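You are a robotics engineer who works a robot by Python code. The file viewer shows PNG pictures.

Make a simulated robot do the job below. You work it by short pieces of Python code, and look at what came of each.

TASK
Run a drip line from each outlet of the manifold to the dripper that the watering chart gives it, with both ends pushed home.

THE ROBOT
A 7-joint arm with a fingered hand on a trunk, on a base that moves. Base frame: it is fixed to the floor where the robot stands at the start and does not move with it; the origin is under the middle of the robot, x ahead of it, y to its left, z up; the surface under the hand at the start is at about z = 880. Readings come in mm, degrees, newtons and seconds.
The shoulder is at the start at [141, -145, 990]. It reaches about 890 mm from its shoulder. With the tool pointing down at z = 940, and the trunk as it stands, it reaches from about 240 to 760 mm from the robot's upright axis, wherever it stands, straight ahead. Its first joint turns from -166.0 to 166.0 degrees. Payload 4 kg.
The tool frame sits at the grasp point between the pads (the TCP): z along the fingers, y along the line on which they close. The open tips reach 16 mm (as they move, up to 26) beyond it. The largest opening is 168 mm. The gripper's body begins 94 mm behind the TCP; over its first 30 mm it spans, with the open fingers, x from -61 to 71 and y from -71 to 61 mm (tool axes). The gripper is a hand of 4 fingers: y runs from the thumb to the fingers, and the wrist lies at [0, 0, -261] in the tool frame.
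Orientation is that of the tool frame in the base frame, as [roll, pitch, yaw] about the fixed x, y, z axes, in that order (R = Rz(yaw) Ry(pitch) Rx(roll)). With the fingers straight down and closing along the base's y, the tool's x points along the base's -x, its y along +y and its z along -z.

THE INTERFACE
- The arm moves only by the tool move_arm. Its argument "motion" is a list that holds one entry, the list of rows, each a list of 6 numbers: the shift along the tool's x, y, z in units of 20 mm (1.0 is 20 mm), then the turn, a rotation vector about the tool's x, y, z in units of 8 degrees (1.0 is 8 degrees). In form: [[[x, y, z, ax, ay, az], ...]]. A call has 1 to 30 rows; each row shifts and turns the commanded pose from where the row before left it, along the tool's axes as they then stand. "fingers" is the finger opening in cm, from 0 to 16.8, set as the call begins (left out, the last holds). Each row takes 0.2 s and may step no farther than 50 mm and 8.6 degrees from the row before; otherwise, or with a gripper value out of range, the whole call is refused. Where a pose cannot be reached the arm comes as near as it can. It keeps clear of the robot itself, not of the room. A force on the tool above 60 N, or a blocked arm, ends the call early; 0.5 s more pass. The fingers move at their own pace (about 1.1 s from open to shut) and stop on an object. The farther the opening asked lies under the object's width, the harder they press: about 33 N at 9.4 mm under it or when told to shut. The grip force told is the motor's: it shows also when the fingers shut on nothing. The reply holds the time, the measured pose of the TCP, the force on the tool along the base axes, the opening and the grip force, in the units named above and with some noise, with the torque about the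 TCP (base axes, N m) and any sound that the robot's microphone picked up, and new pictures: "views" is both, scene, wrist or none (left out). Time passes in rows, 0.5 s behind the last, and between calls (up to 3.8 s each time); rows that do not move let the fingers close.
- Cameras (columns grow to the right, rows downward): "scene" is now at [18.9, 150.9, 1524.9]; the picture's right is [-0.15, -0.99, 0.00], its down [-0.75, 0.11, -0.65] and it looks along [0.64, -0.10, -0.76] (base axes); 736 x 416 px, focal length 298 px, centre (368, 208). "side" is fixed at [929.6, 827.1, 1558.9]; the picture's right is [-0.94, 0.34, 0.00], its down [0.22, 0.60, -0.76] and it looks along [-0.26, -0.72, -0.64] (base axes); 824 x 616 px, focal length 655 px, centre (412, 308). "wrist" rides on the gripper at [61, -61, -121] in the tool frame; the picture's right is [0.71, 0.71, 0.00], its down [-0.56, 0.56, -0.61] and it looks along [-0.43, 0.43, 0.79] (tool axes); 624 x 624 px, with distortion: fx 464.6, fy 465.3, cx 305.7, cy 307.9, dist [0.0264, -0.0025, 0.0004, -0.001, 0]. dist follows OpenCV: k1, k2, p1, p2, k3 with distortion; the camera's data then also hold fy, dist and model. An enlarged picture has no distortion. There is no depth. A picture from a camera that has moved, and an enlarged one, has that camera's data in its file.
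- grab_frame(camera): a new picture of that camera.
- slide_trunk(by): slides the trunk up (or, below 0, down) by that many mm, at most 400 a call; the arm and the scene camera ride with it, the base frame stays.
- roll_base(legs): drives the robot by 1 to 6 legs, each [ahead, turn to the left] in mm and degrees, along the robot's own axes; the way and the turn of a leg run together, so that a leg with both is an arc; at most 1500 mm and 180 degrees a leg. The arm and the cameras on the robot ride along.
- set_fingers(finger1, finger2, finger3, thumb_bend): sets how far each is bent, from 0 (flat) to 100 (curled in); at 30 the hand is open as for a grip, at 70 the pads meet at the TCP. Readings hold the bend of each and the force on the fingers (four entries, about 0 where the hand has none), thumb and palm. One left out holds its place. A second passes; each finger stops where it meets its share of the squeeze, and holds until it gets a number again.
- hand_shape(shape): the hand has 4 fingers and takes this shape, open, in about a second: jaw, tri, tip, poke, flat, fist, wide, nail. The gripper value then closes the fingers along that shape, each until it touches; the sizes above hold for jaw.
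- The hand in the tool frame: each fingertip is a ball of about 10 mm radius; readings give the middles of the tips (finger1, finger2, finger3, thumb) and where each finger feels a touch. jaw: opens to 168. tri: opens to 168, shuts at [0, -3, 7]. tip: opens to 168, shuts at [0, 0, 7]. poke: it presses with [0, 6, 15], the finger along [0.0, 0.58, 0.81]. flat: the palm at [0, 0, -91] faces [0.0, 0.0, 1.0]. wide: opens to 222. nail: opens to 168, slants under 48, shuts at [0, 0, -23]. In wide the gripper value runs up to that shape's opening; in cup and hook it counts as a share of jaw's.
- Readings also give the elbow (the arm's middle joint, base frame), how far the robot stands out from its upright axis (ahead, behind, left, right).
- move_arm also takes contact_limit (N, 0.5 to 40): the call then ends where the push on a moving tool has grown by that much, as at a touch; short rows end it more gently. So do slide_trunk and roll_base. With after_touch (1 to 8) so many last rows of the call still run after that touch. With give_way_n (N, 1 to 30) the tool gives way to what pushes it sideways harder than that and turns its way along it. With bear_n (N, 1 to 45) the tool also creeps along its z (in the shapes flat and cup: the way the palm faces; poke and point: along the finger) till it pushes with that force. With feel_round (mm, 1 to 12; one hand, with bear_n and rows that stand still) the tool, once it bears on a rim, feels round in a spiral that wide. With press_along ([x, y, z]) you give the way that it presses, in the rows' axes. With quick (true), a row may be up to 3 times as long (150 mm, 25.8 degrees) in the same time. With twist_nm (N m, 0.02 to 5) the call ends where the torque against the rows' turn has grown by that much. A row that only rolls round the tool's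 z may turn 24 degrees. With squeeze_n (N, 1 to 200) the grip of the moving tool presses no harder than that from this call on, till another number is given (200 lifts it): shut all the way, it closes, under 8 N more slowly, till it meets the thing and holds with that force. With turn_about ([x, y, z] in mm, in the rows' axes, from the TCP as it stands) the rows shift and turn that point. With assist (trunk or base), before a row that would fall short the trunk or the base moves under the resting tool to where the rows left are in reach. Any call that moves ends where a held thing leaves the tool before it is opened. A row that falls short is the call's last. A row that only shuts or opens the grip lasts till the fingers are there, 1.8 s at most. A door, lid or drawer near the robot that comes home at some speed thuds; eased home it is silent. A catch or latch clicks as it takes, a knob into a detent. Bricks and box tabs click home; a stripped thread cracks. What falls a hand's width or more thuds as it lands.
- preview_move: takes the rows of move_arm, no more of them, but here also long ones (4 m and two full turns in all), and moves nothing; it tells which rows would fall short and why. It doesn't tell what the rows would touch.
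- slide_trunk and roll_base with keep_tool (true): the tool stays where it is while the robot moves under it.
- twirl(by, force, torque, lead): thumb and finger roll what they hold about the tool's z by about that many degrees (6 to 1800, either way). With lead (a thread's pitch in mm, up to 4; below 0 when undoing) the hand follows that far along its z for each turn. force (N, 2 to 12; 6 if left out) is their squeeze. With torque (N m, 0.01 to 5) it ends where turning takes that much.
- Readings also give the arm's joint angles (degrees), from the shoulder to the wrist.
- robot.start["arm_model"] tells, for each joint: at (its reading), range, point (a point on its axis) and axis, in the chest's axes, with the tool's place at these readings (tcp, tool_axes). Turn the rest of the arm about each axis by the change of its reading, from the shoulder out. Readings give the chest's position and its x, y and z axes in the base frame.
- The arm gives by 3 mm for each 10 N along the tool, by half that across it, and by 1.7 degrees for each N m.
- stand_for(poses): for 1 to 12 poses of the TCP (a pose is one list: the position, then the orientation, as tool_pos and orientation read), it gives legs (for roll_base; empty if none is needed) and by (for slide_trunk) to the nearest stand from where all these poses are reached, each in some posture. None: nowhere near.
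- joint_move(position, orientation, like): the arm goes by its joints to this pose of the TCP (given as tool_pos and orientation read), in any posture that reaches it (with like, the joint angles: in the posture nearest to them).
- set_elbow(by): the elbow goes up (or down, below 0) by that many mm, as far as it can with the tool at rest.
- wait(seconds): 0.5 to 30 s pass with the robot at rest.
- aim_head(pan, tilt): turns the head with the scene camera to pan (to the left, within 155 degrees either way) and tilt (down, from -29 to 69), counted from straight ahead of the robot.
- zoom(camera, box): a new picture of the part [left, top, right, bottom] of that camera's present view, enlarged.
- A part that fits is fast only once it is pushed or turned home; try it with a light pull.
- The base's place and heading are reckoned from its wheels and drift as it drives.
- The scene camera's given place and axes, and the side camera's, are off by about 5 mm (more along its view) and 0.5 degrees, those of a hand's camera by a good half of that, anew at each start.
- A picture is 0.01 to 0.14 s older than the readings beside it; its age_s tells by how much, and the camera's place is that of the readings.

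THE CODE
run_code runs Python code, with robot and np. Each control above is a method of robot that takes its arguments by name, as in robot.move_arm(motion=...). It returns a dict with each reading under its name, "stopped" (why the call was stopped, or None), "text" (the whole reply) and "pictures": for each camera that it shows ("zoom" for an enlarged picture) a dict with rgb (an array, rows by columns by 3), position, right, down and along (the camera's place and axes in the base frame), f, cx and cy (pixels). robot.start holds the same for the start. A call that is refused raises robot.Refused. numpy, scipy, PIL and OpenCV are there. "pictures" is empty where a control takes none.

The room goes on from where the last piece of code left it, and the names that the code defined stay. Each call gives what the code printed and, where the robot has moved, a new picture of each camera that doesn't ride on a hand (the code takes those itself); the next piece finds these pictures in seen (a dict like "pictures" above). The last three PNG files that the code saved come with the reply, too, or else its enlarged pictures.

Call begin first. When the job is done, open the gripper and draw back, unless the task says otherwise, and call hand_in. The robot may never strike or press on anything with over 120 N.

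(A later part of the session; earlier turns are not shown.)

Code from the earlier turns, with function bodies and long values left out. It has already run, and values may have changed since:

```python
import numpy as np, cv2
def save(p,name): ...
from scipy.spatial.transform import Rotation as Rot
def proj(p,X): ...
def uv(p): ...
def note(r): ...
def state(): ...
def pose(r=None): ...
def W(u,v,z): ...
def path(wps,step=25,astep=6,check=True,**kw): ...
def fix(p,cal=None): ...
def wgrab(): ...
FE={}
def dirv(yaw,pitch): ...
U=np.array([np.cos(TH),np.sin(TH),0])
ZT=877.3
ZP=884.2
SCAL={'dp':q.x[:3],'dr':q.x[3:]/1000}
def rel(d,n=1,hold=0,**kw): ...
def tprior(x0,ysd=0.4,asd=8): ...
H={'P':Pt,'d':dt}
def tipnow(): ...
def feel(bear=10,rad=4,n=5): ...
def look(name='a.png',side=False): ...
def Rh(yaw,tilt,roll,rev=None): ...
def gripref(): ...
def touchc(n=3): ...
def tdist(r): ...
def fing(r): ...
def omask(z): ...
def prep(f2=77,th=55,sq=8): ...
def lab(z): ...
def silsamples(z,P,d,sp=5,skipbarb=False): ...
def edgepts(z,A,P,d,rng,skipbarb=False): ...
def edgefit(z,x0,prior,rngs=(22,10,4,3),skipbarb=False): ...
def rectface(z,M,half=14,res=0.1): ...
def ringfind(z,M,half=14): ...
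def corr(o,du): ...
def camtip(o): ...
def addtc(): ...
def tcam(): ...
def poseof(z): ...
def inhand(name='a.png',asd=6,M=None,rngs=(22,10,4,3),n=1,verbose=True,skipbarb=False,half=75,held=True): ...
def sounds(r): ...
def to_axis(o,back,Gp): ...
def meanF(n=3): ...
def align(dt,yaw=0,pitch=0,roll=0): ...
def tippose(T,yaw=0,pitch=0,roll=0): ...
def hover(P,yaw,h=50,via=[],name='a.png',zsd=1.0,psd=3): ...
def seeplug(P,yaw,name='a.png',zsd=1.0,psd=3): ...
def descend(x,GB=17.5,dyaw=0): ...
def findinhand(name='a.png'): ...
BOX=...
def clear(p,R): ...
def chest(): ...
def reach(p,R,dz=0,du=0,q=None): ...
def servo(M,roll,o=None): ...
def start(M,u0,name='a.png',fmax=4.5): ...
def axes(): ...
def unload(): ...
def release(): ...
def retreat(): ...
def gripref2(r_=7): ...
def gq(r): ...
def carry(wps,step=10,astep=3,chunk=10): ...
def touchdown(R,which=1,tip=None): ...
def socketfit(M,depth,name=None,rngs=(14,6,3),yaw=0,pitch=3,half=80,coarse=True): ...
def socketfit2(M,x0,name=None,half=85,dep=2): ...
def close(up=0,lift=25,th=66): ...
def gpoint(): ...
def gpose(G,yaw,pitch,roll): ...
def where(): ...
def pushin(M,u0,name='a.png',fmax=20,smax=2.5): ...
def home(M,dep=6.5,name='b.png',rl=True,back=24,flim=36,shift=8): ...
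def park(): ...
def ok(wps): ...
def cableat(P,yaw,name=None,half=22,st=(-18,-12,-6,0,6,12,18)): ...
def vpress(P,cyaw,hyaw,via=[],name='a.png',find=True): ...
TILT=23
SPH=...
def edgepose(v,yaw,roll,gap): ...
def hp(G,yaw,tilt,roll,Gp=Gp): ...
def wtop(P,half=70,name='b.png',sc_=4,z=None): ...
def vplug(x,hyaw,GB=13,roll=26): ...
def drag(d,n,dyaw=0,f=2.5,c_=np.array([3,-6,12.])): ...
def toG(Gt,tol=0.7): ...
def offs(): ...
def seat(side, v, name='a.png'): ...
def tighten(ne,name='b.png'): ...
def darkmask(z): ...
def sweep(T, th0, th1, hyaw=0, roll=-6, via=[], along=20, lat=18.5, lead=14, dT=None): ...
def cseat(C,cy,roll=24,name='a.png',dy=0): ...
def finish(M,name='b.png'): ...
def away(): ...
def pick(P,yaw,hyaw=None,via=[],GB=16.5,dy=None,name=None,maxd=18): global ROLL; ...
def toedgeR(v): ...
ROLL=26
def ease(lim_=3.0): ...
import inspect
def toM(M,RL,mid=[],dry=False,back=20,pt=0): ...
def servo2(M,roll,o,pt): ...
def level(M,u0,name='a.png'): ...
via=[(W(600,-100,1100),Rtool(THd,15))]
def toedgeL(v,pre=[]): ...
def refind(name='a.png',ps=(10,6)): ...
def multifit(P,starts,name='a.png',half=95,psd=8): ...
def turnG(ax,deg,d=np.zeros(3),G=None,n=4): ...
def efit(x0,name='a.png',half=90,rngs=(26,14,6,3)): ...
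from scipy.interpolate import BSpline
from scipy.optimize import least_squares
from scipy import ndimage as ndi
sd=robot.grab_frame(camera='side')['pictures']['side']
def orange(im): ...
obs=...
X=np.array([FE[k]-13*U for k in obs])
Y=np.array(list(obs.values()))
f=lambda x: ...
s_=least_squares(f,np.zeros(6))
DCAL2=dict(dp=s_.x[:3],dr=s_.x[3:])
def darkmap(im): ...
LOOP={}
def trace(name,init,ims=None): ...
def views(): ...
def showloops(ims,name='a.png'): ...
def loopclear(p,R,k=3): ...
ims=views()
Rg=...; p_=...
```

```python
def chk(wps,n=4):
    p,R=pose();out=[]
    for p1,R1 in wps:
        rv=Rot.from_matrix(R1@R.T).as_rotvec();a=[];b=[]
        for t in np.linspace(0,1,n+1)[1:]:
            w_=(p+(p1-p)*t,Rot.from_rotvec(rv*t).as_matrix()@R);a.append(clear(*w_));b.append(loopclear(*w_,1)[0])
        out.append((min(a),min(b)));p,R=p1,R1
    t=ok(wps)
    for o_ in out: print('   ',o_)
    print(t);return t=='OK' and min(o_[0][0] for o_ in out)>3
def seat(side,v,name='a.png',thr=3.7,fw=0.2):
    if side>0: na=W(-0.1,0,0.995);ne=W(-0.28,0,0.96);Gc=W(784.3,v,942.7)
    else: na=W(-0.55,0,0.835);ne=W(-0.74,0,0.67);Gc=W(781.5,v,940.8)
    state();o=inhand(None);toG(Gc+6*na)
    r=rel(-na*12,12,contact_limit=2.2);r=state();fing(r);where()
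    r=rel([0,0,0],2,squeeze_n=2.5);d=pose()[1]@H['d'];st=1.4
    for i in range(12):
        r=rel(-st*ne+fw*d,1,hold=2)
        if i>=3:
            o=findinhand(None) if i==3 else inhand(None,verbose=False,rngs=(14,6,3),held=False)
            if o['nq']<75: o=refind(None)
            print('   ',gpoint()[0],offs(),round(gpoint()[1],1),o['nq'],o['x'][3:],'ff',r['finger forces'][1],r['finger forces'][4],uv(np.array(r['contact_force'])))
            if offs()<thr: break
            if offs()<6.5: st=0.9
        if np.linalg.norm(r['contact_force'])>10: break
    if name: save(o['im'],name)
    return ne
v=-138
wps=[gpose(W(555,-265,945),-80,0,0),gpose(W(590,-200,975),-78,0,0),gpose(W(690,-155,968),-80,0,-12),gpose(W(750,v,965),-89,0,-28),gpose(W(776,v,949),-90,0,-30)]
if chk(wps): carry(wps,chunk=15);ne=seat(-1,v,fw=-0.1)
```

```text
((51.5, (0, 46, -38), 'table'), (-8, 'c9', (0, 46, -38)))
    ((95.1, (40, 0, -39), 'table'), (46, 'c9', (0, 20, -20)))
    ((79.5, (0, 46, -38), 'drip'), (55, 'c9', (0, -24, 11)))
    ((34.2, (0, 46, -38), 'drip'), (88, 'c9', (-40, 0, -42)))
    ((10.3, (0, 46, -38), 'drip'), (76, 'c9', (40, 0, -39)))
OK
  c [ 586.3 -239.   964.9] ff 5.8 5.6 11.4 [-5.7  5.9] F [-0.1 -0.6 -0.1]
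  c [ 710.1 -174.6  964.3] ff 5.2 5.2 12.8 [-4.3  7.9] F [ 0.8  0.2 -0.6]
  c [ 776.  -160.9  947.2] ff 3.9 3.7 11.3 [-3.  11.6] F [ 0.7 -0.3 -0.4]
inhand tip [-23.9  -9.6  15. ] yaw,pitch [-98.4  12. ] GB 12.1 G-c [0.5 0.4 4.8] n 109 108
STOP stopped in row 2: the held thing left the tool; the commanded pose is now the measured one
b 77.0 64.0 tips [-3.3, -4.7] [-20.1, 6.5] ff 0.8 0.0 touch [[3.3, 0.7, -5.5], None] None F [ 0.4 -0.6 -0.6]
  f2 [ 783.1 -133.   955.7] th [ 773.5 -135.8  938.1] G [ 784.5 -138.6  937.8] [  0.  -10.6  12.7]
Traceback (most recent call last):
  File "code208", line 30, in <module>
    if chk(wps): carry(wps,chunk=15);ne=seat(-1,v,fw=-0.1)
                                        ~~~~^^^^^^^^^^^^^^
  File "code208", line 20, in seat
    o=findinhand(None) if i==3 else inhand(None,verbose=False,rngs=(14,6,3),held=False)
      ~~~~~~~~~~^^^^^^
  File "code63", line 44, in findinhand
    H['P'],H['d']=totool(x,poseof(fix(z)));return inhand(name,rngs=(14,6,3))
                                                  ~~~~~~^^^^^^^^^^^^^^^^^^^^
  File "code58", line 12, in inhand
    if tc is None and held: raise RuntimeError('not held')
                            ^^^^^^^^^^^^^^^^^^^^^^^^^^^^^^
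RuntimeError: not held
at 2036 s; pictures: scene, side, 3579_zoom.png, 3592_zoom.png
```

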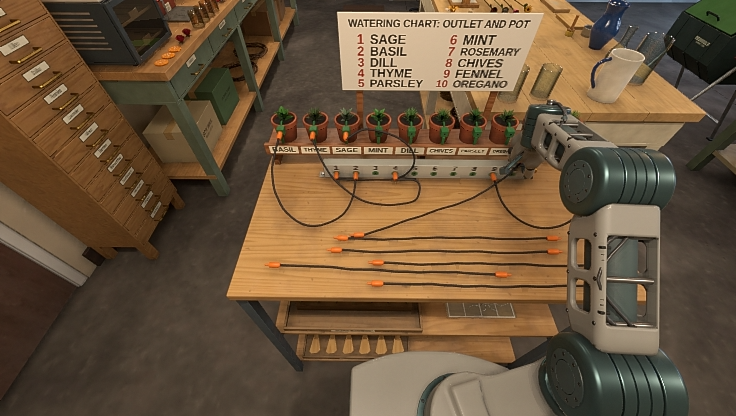

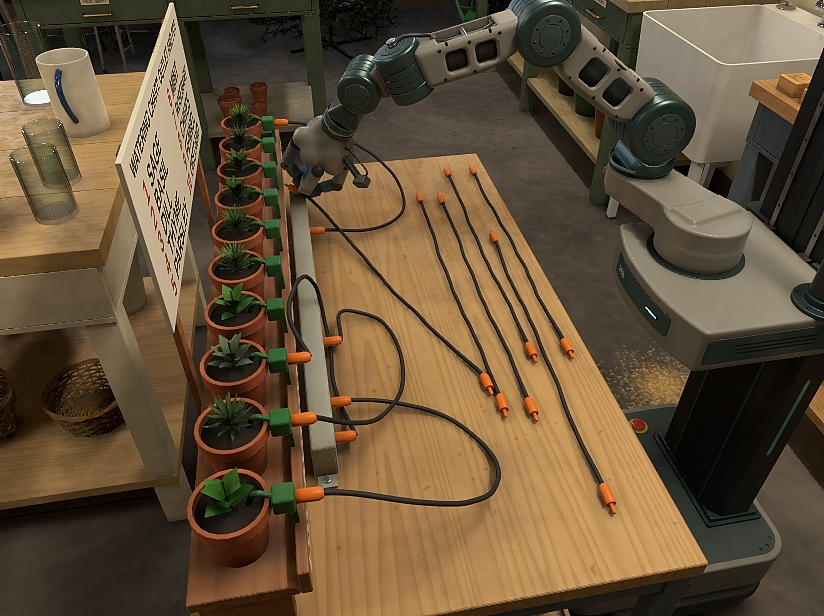

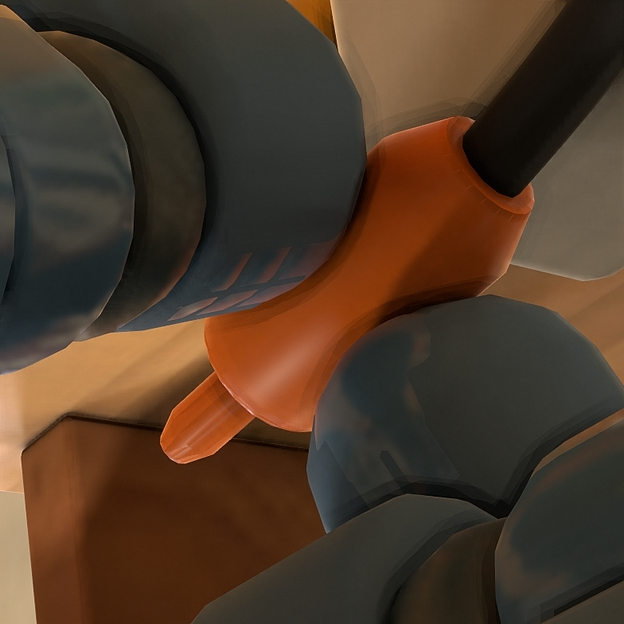

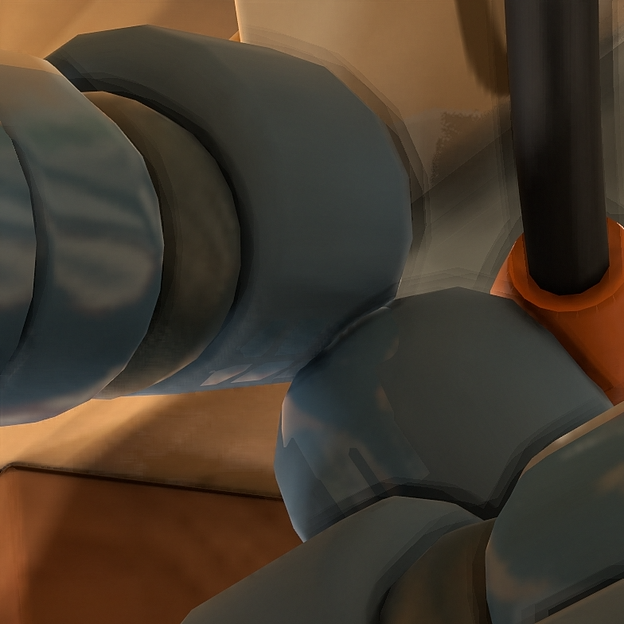

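```python
r=state();fing(r);where()
z=robot.zoom(camera='side',box=[260,150,360,225])['pictures']['zoom'];save(z['rgb'],'a.png')
w=wgrab();save(w['rgb'],'b.png')
```

```text
b 77.0 64.0 tips [-3.3, -4.7] [-18.3, 5.1] ff 0.1 4.3 touch [None, [1.6, -11.4, 8.7]] None F [-4.5 -0.5  1.2]
  f2 [ 785.6 -133.5  953.5] th [ 777.  -135.8  938. ] G [ 789.6 -137.7  942.6] [ 0.  -5.   7.6]
at 2036 s; pictures: scene, side, a.png, b.png
```

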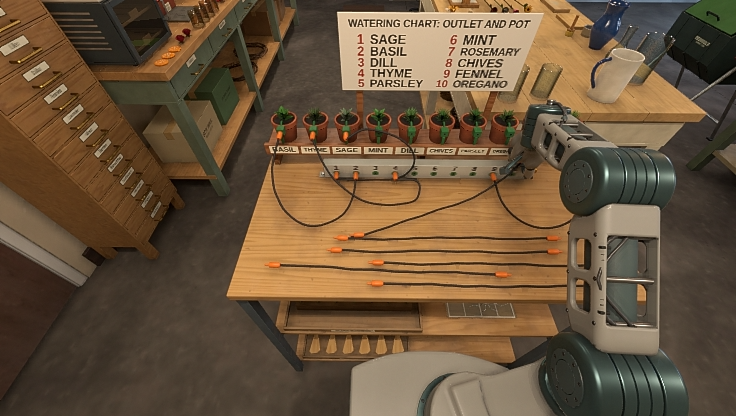

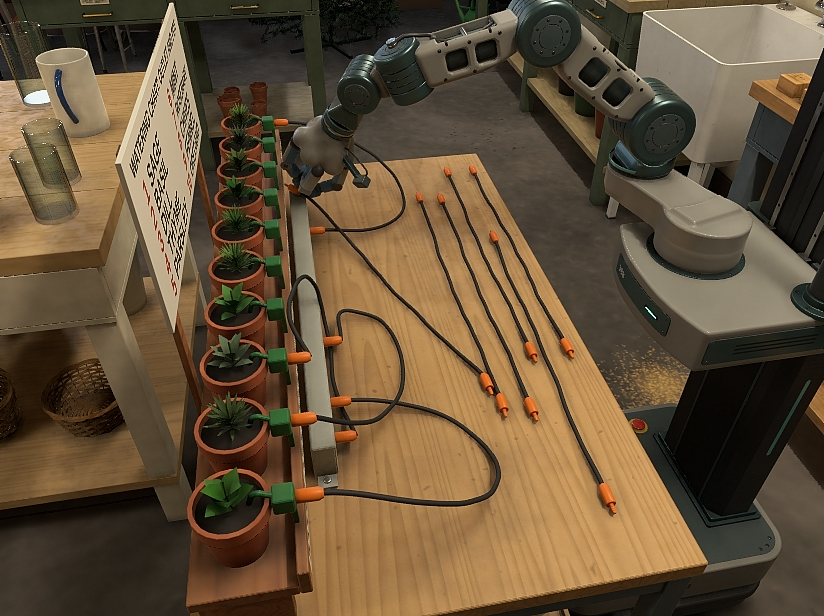

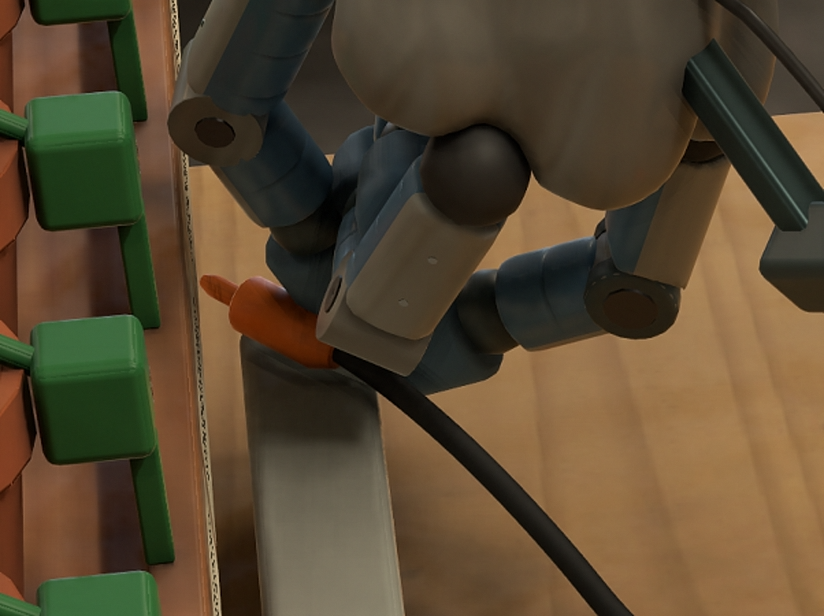

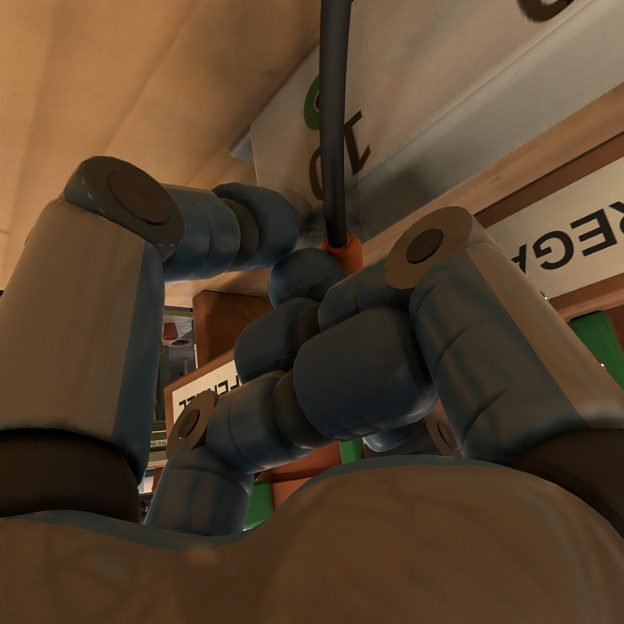

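```python
rel(W(-5,-3,3),2,hold=1);r=note(robot.set_fingers(thumb_bend=56));rel(W(-12,-8,25),5,contact_limit=3);rel(W(-20,5,15),3)
state();x=seeplug(W(802,-131,943),-50,'a.png',zsd=1e3,psd=20)
z=robot.zoom(camera='side',box=[260,150,360,225])['pictures']['zoom'];save(z['rgb'],'b.png')
```

```text
plug [ 800.7 -147.2  948.2] [-59.5  18. ] q 0.64 151 151 j [79.9, -76.6, 36.4, 76.0, 23.1, 35.9, -13.1]
at 2042 s; pictures: scene, side, a.png, b.png
```

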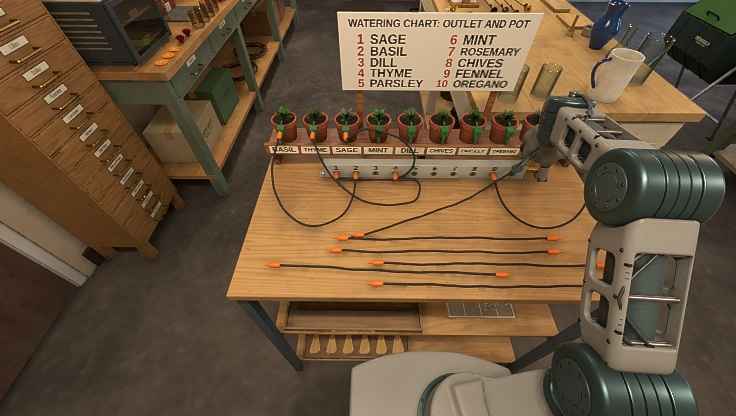

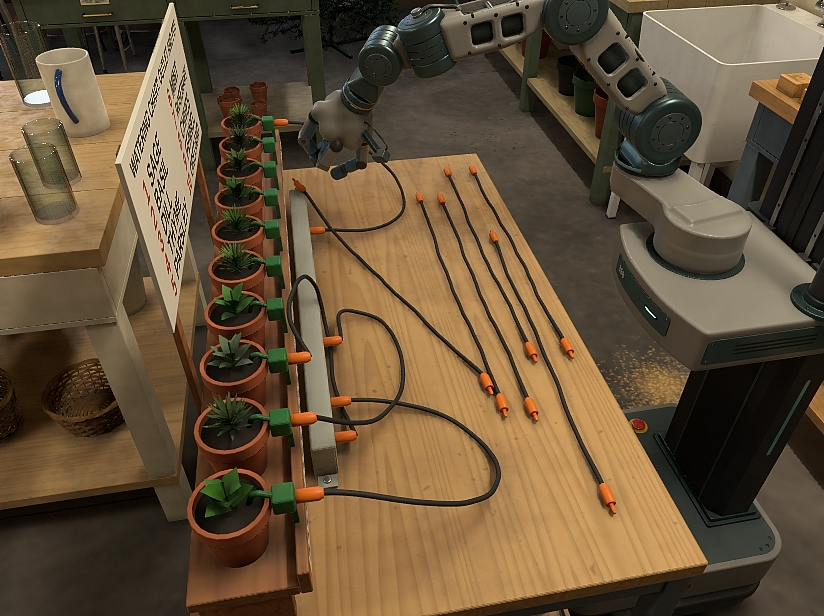

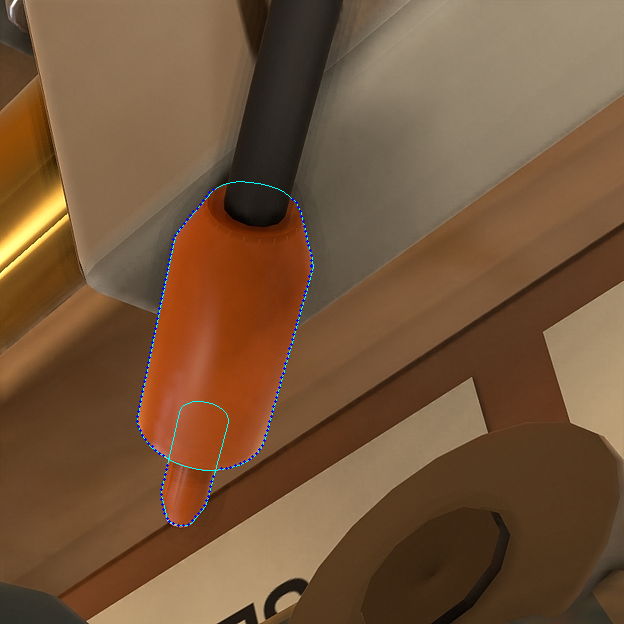

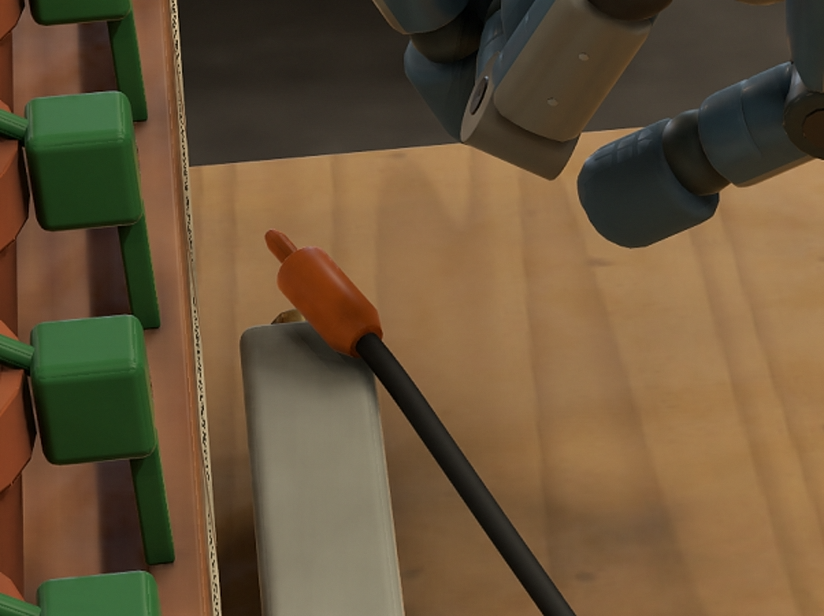

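```python
XP=x.copy()
BOX2={k:v_ for k,v_ in BOX.items() if k!='drip'}
BOX2['manifold']=((784,813),(-160,485),(870,936))
for i in range(1,11):
    vv=uv(FE['D%d'%i])[1];BOX2['d%d'%i]=((828,856),(vv-14,vv+14),(1003,1031));BOX2['s%d'%i]=((833,846),(vv-5,vv+5),(975,1005))
def clear2(p,R,extra=[],skip=()):
    res=[]
    for c,r_ in SPH+extra:
        q=uv(p+R@np.array(c,float))
        for n,b in BOX2.items():
            if n in skip: continue
            b=np.array(b);d=np.linalg.norm(np.maximum(0,np.maximum(b[:,0]-q,q-b[:,1])))-r_
            res.append((round(float(d),1),c,n))
    return sorted(res)[:3]
FSP=[((0,-3,-4.5),9.5),((0,9,-12),10),((0,22,-21),10.5),((0,34,-30),11),((0,-25,10),9.5),((0,-35,7.5),9.5)]
res=[]
for yw in range(-75,-24,5):
  for tl in (23,30,37,44,50):
    for rl in range(-30,30,4):
      R=Rh(yw,tl,rl)
      for of in (2,4,6):
        G=XP[:3]-15*dirv(*XP[3:]);p=G-R@(np.array([0,-14,3])+of*np.array([0,.55,.83]))
        res.append((clear2(p,R,FSP)[0],yw,tl,rl,of))
for of in (2,4,6):
  for yw in (-70,-60,-50,-45,-40,-35,-30):
    print(max([r_ for r_ in res if r_[4]==of and r_[1]==yw],key=lambda a:a[0][0]))
```

```text
((-7.6, (0, -25, 10), 'manifold'), -70, 50, -18, 2)
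((-6.7, (0, -25, 10), 'manifold'), -60, 50, -10, 2)
((-5.6, (0, -25, 10), 'manifold'), -50, 50, -2, 2)
((-5.1, (0, -25, 10), 'manifold'), -45, 50, 2, 2)
((-4.0, (0, -25, 10), 'manifold'), -40, 50, 10, 2)
((-3.4, (0, -25, 10), 'manifold'), -35, 50, 14, 2)
((-2.8, (0, -25, 10), 'manifold'), -30, 50, 18, 2)
((-6.8, (0, -25, 10), 'manifold'), -70, 50, -18, 4)
((-5.7, (0, -25, 10), 'manifold'), -60, 50, -10, 4)
((-4.6, (0, -25, 10), 'manifold'), -50, 50, -2, 4)
((-3.7, (0, 46, -38), 'rail'), -45, 50, 6, 4)
((-2.8, (0, -25, 10), 'manifold'), -40, 50, 10, 4)
((-2.2, (0, -25, 10), 'manifold'), -35, 44, 14, 4)
((-1.5, (0, -25, 10), 'manifold'), -30, 44, 18, 4)
((-5.8, (0, -25, 10), 'manifold'), -70, 50, -18, 6)
((-4.7, (0, -25, 10), 'manifold'), -60, 50, -10, 6)
((-3.4, (0, 46, -38), 'rail'), -50, 50, 2, 6)
((-2.2, (0, -25, 10), 'manifold'), -45, 50, 6, 6)
((-1.6, (0, -25, 10), 'manifold'), -40, 50, 10, 6)
((-0.8, (0, -25, 10), 'manifold'), -35, 44, 14, 6)
((-0.1, (0, -25, 10), 'manifold'), -30, 44, 18, 6)
at 2042 s; pictures: none, as the robot has not moved
```

```python
path([(W(690,-100,1030),Rh(-60,23,5)),(W(620,0,1060),Rh(0,20,15))]);park();z=look('a.png')
```

```text
at 2049 s; pictures: scene, side, a.png
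```

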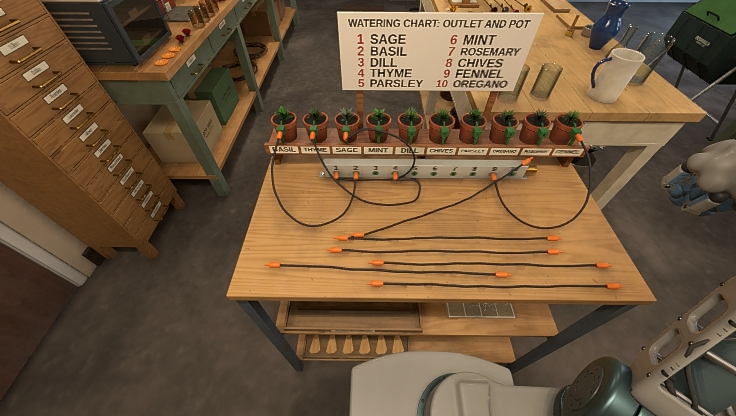

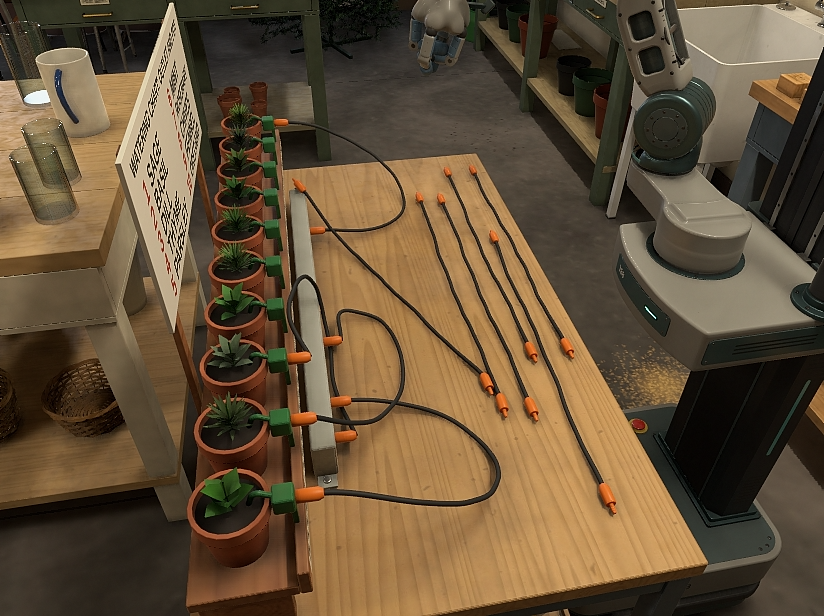

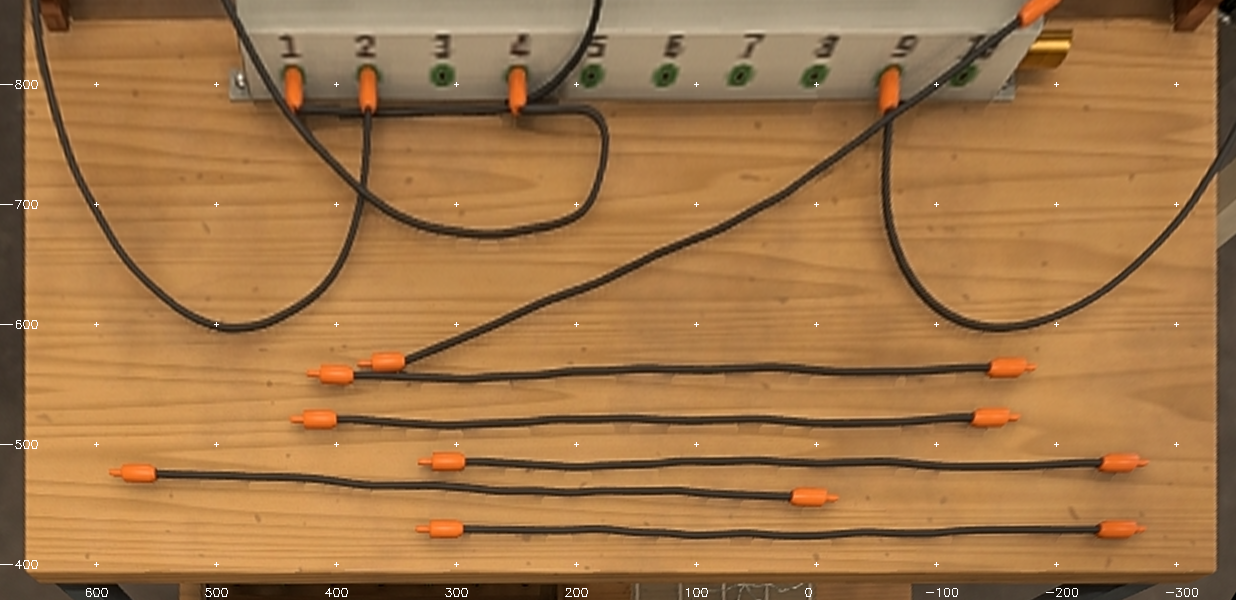

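```python
def sidez(name='b.png',box=(260,150,360,225)):
    z=robot.zoom(camera='side',box=list(box))['pictures']['zoom'];save(z['rgb'],name);return z
prep(77,56,8);P=vpress(W(594,283,ZT+3),114,100,via=via+[(W(590,200,1000),Rh(60,20,20))],name='a.png');drag(W(8,13,0),4);z=sidez()
```

```text
cable [593.1 282.6 880.3] 110.8 7 [ 0.5  0.1 -0.6 -0.5 -0.1  0.2  0.3]
STOP stopped in row 8: the force on the tool changed by as much as was asked; the commanded pos
vpress [0.7 1.5 4. ]
b 76.0 69.0 tips [-2.0, -2.1] [-13.7, 8.3] ff 0.0 0.0 touch [None, None] None F [-0.7  0.2  1.4]
None
b 76.0 69.0 tips [-2.0, -2.1] [-13.7, 8.3] ff 0.0 0.0 touch [None, None] None F [ 0.  -0.6  1.5]
[588.7 296.9 891. ] [73.1, -104.7, 24.0, 122.4, -7.6, -2.7, -150.2]
at 2065 s; pictures: scene, side, a.png, b.png
```

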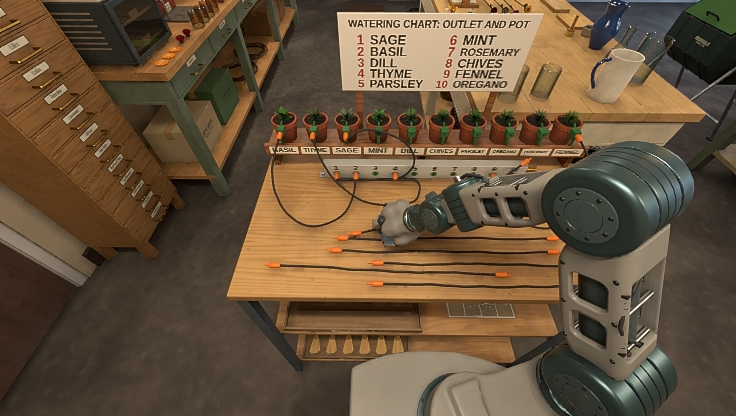

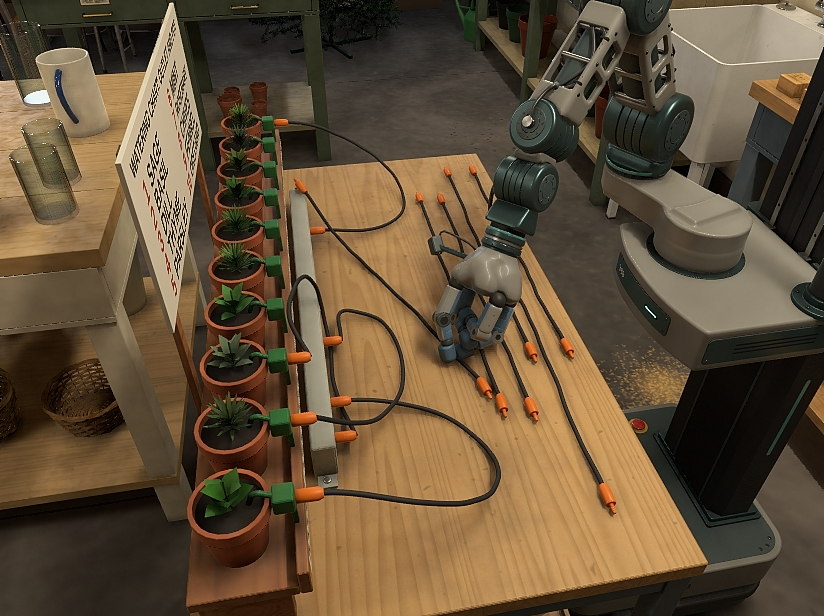

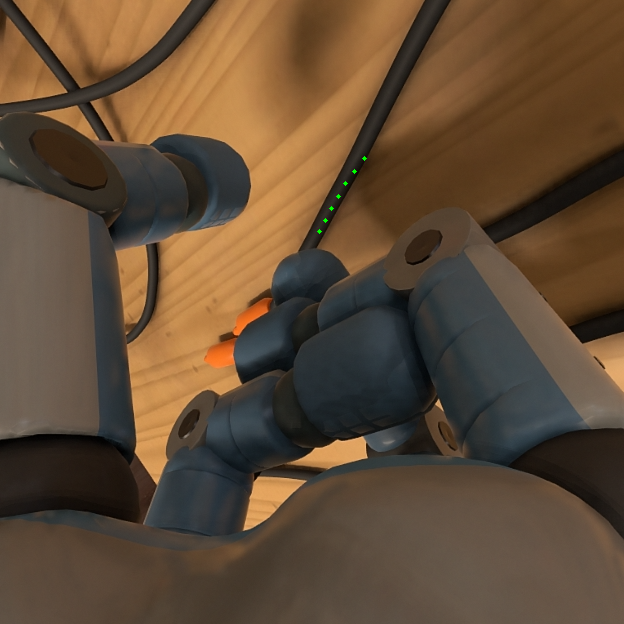

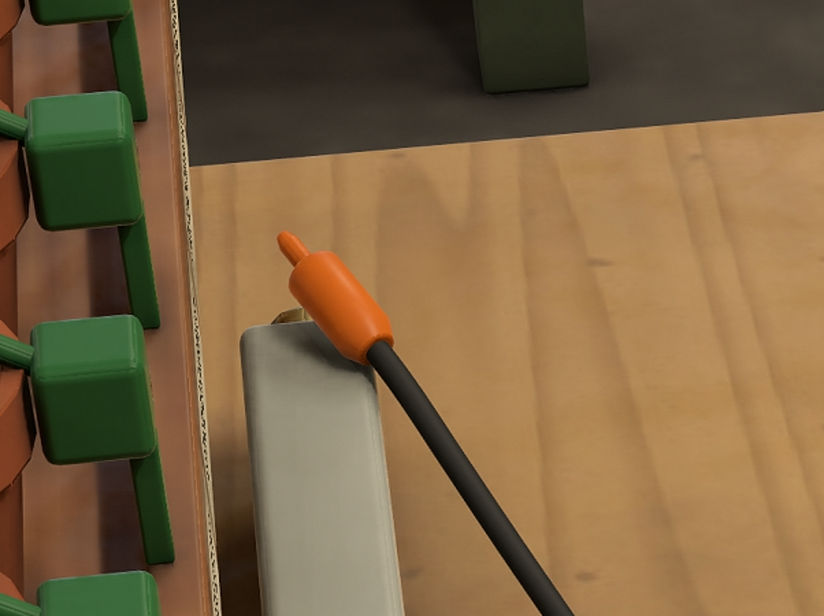

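```python
drag(W(2,8,0),3);z=sidez()
```

```text
None
b 76.0 69.0 tips [-3.7, -2.7] [-13.7, 8.3] ff 0.1 0.1 touch [None, None] None F [ 0.2 -0.8  2.9]
[590.3 304.  891.2] [72.1, -104.8, 24.4, 121.6, -6.8, -2.5, -149.1]
at 2066 s; pictures: scene, side, b.png
```

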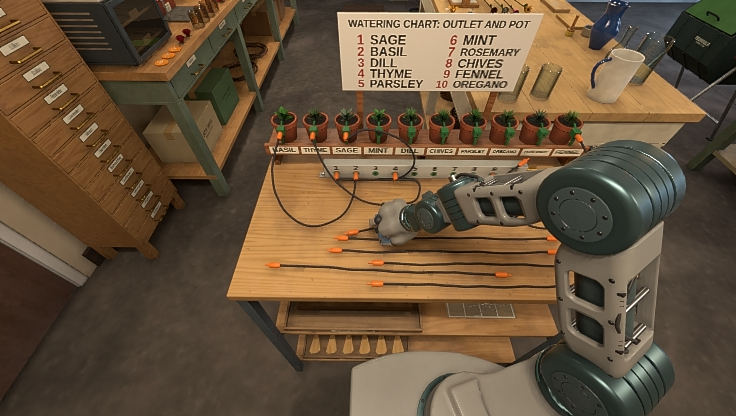

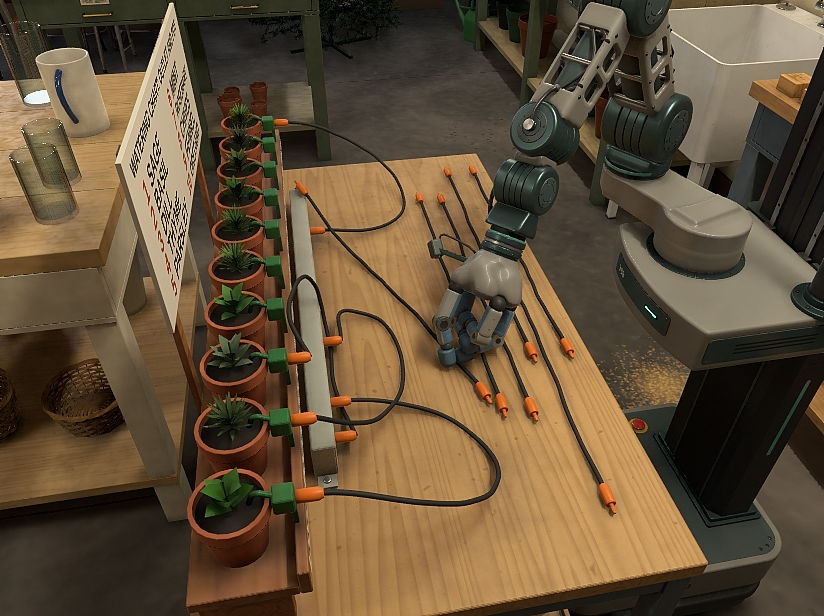

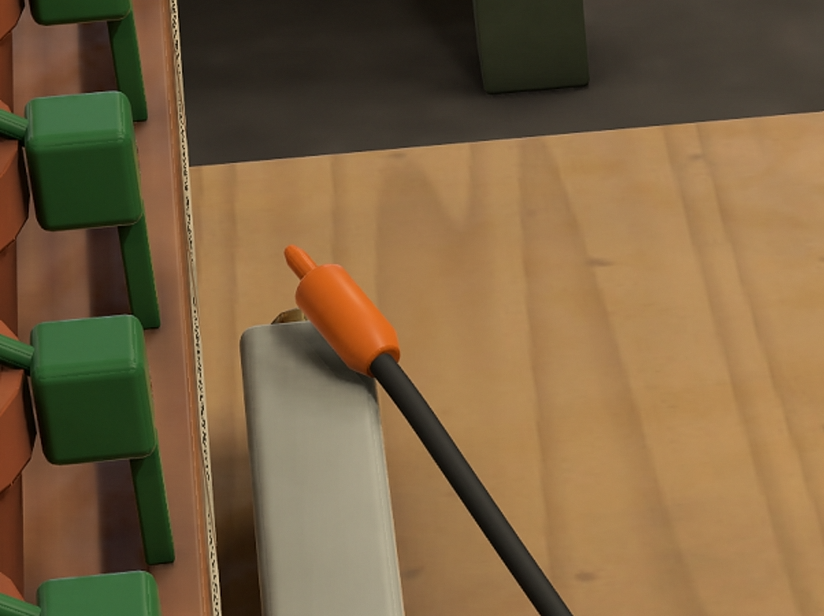

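```python
drag(W(0,6,0),3);z=sidez('a.png');rel([0,0,35],3);z=sidez('b.png')
```

```text
None
b 76.0 69.0 tips [-3.7, -2.7] [-13.7, 8.3] ff 0.0 0.0 touch [None, None] None F [ 0.1 -1.2  1.1]
[591.3 310.9 890.5] [71.4, -105.2, 24.6, 121.4, -6.2, -2.5, -148.3]
at 2070 s; pictures: scene, side, a.png, b.png
```

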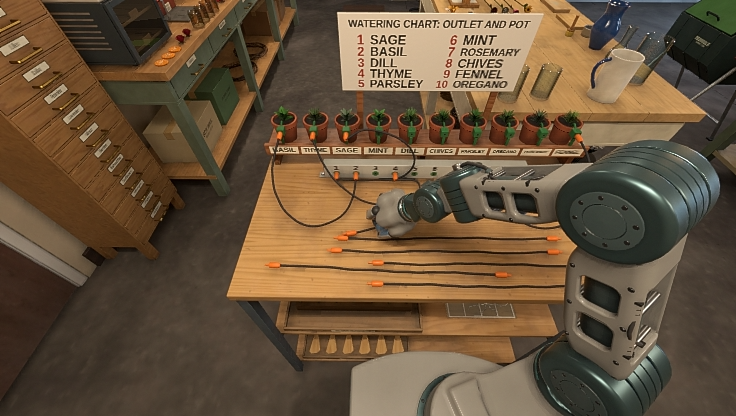

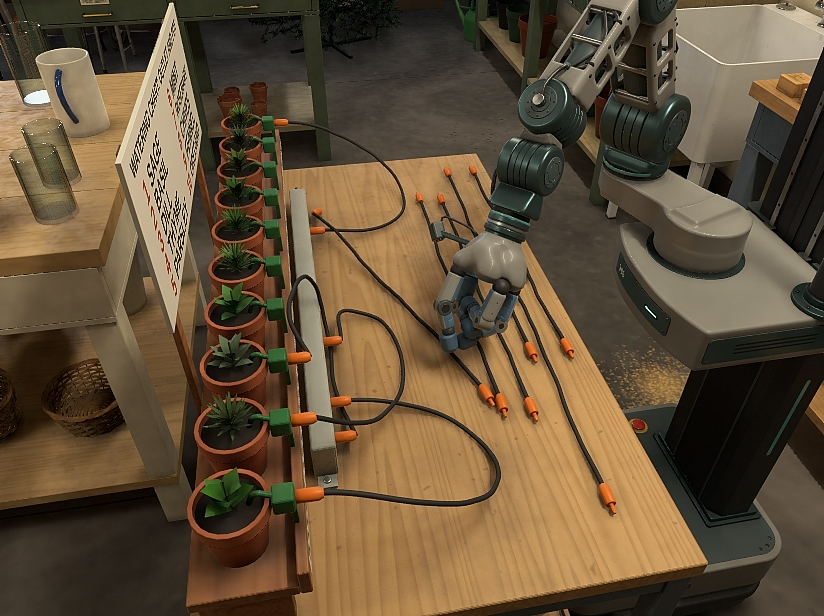

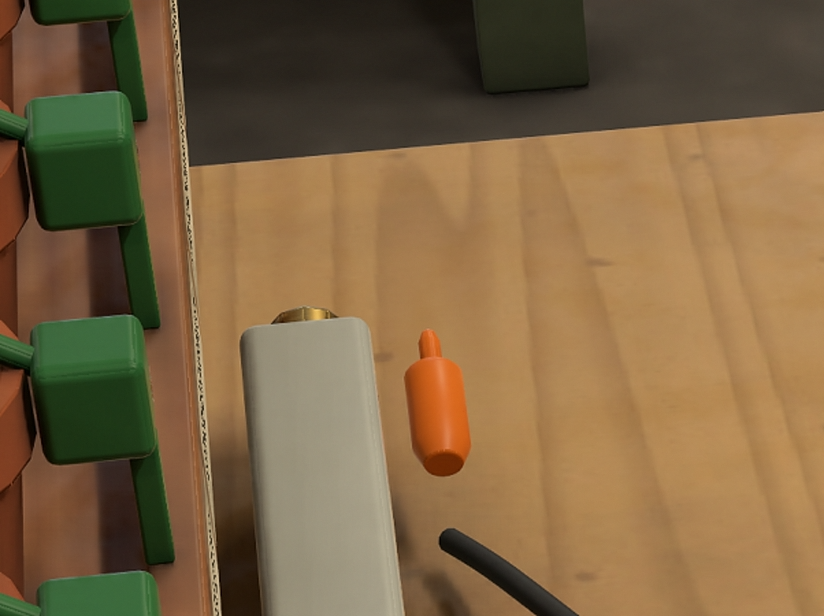

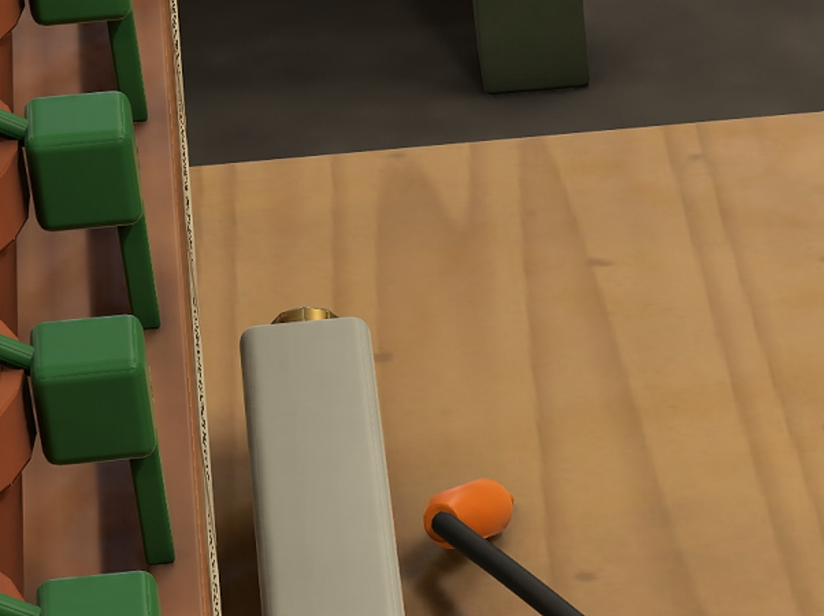

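```python
rel([0,0,30],2);park();z=look('a.png')
```

```text
at 2082 s; pictures: scene, side, a.png
```

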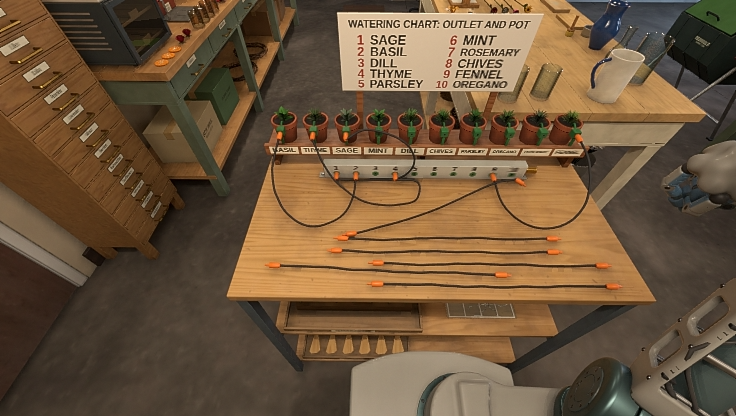

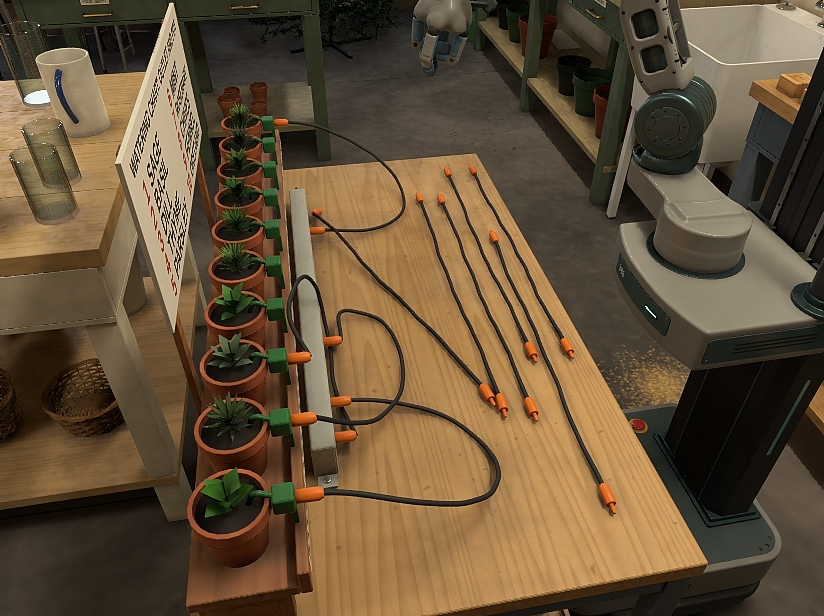

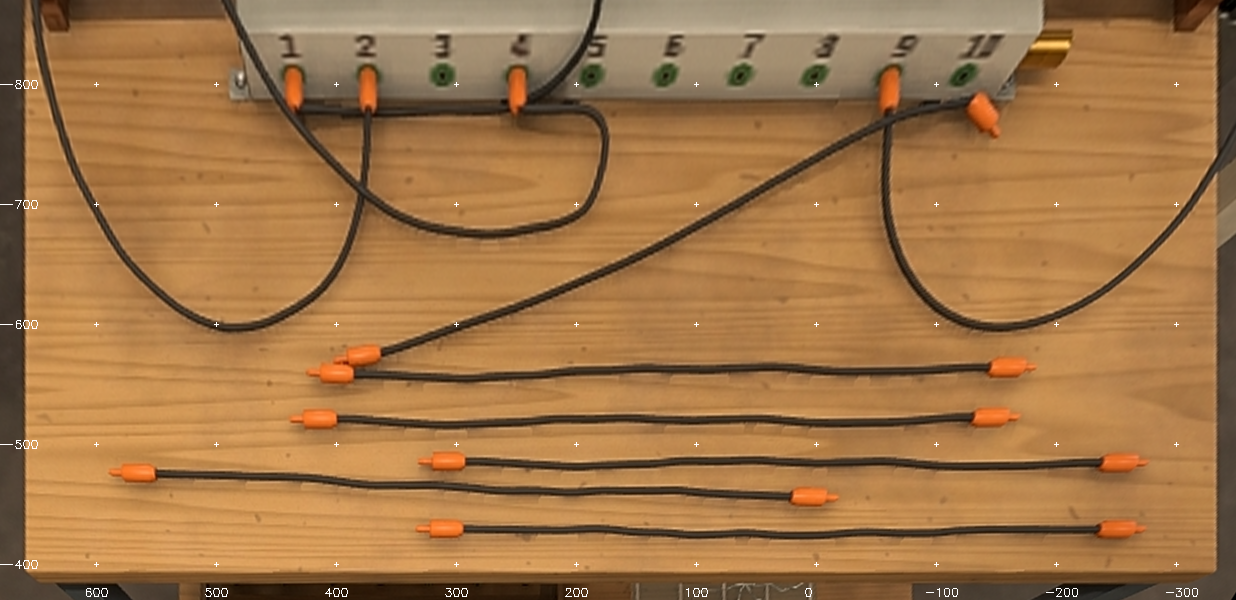

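```python
prep(77,56,8);P=vpress(W(685,85,ZT+3),117,100,via=via+[(W(650,50,1000),Rh(60,20,20))],name='a.png');drag(W(-56,-24,0),10,dyaw=-14);rel([0,0,35],3);z=sidez(box=(290,170,450,290))
```

```text
cable [687.2  86.1 880.3] 117.4 7 [-0.4  0.1  0.5 -0.   0.2 -0.1 -0.2]
STOP stopped in row 8: the force on the tool changed by as much as was asked; the commanded pos
vpress [ 0.  -0.2  2.2]
b 76.0 69.0 tips [-1.0, -2.8] [-14.4, 8.1] ff 0.0 0.0 touch [None, None] None F [-0.2  0.2  1.9]
None
b 76.0 69.0 tips [-1.0, -2.8] [-14.4, 8.1] ff 0.1 0.0 touch [None, None] None F [ 0.1 -0.3  1.5]
[619.5  64.5 891.6] [107.6, -99.9, 30.2, 107.6, -22.1, 10.4, -167.0]
at 2099 s; pictures: scene, side, a.png, b.png
```

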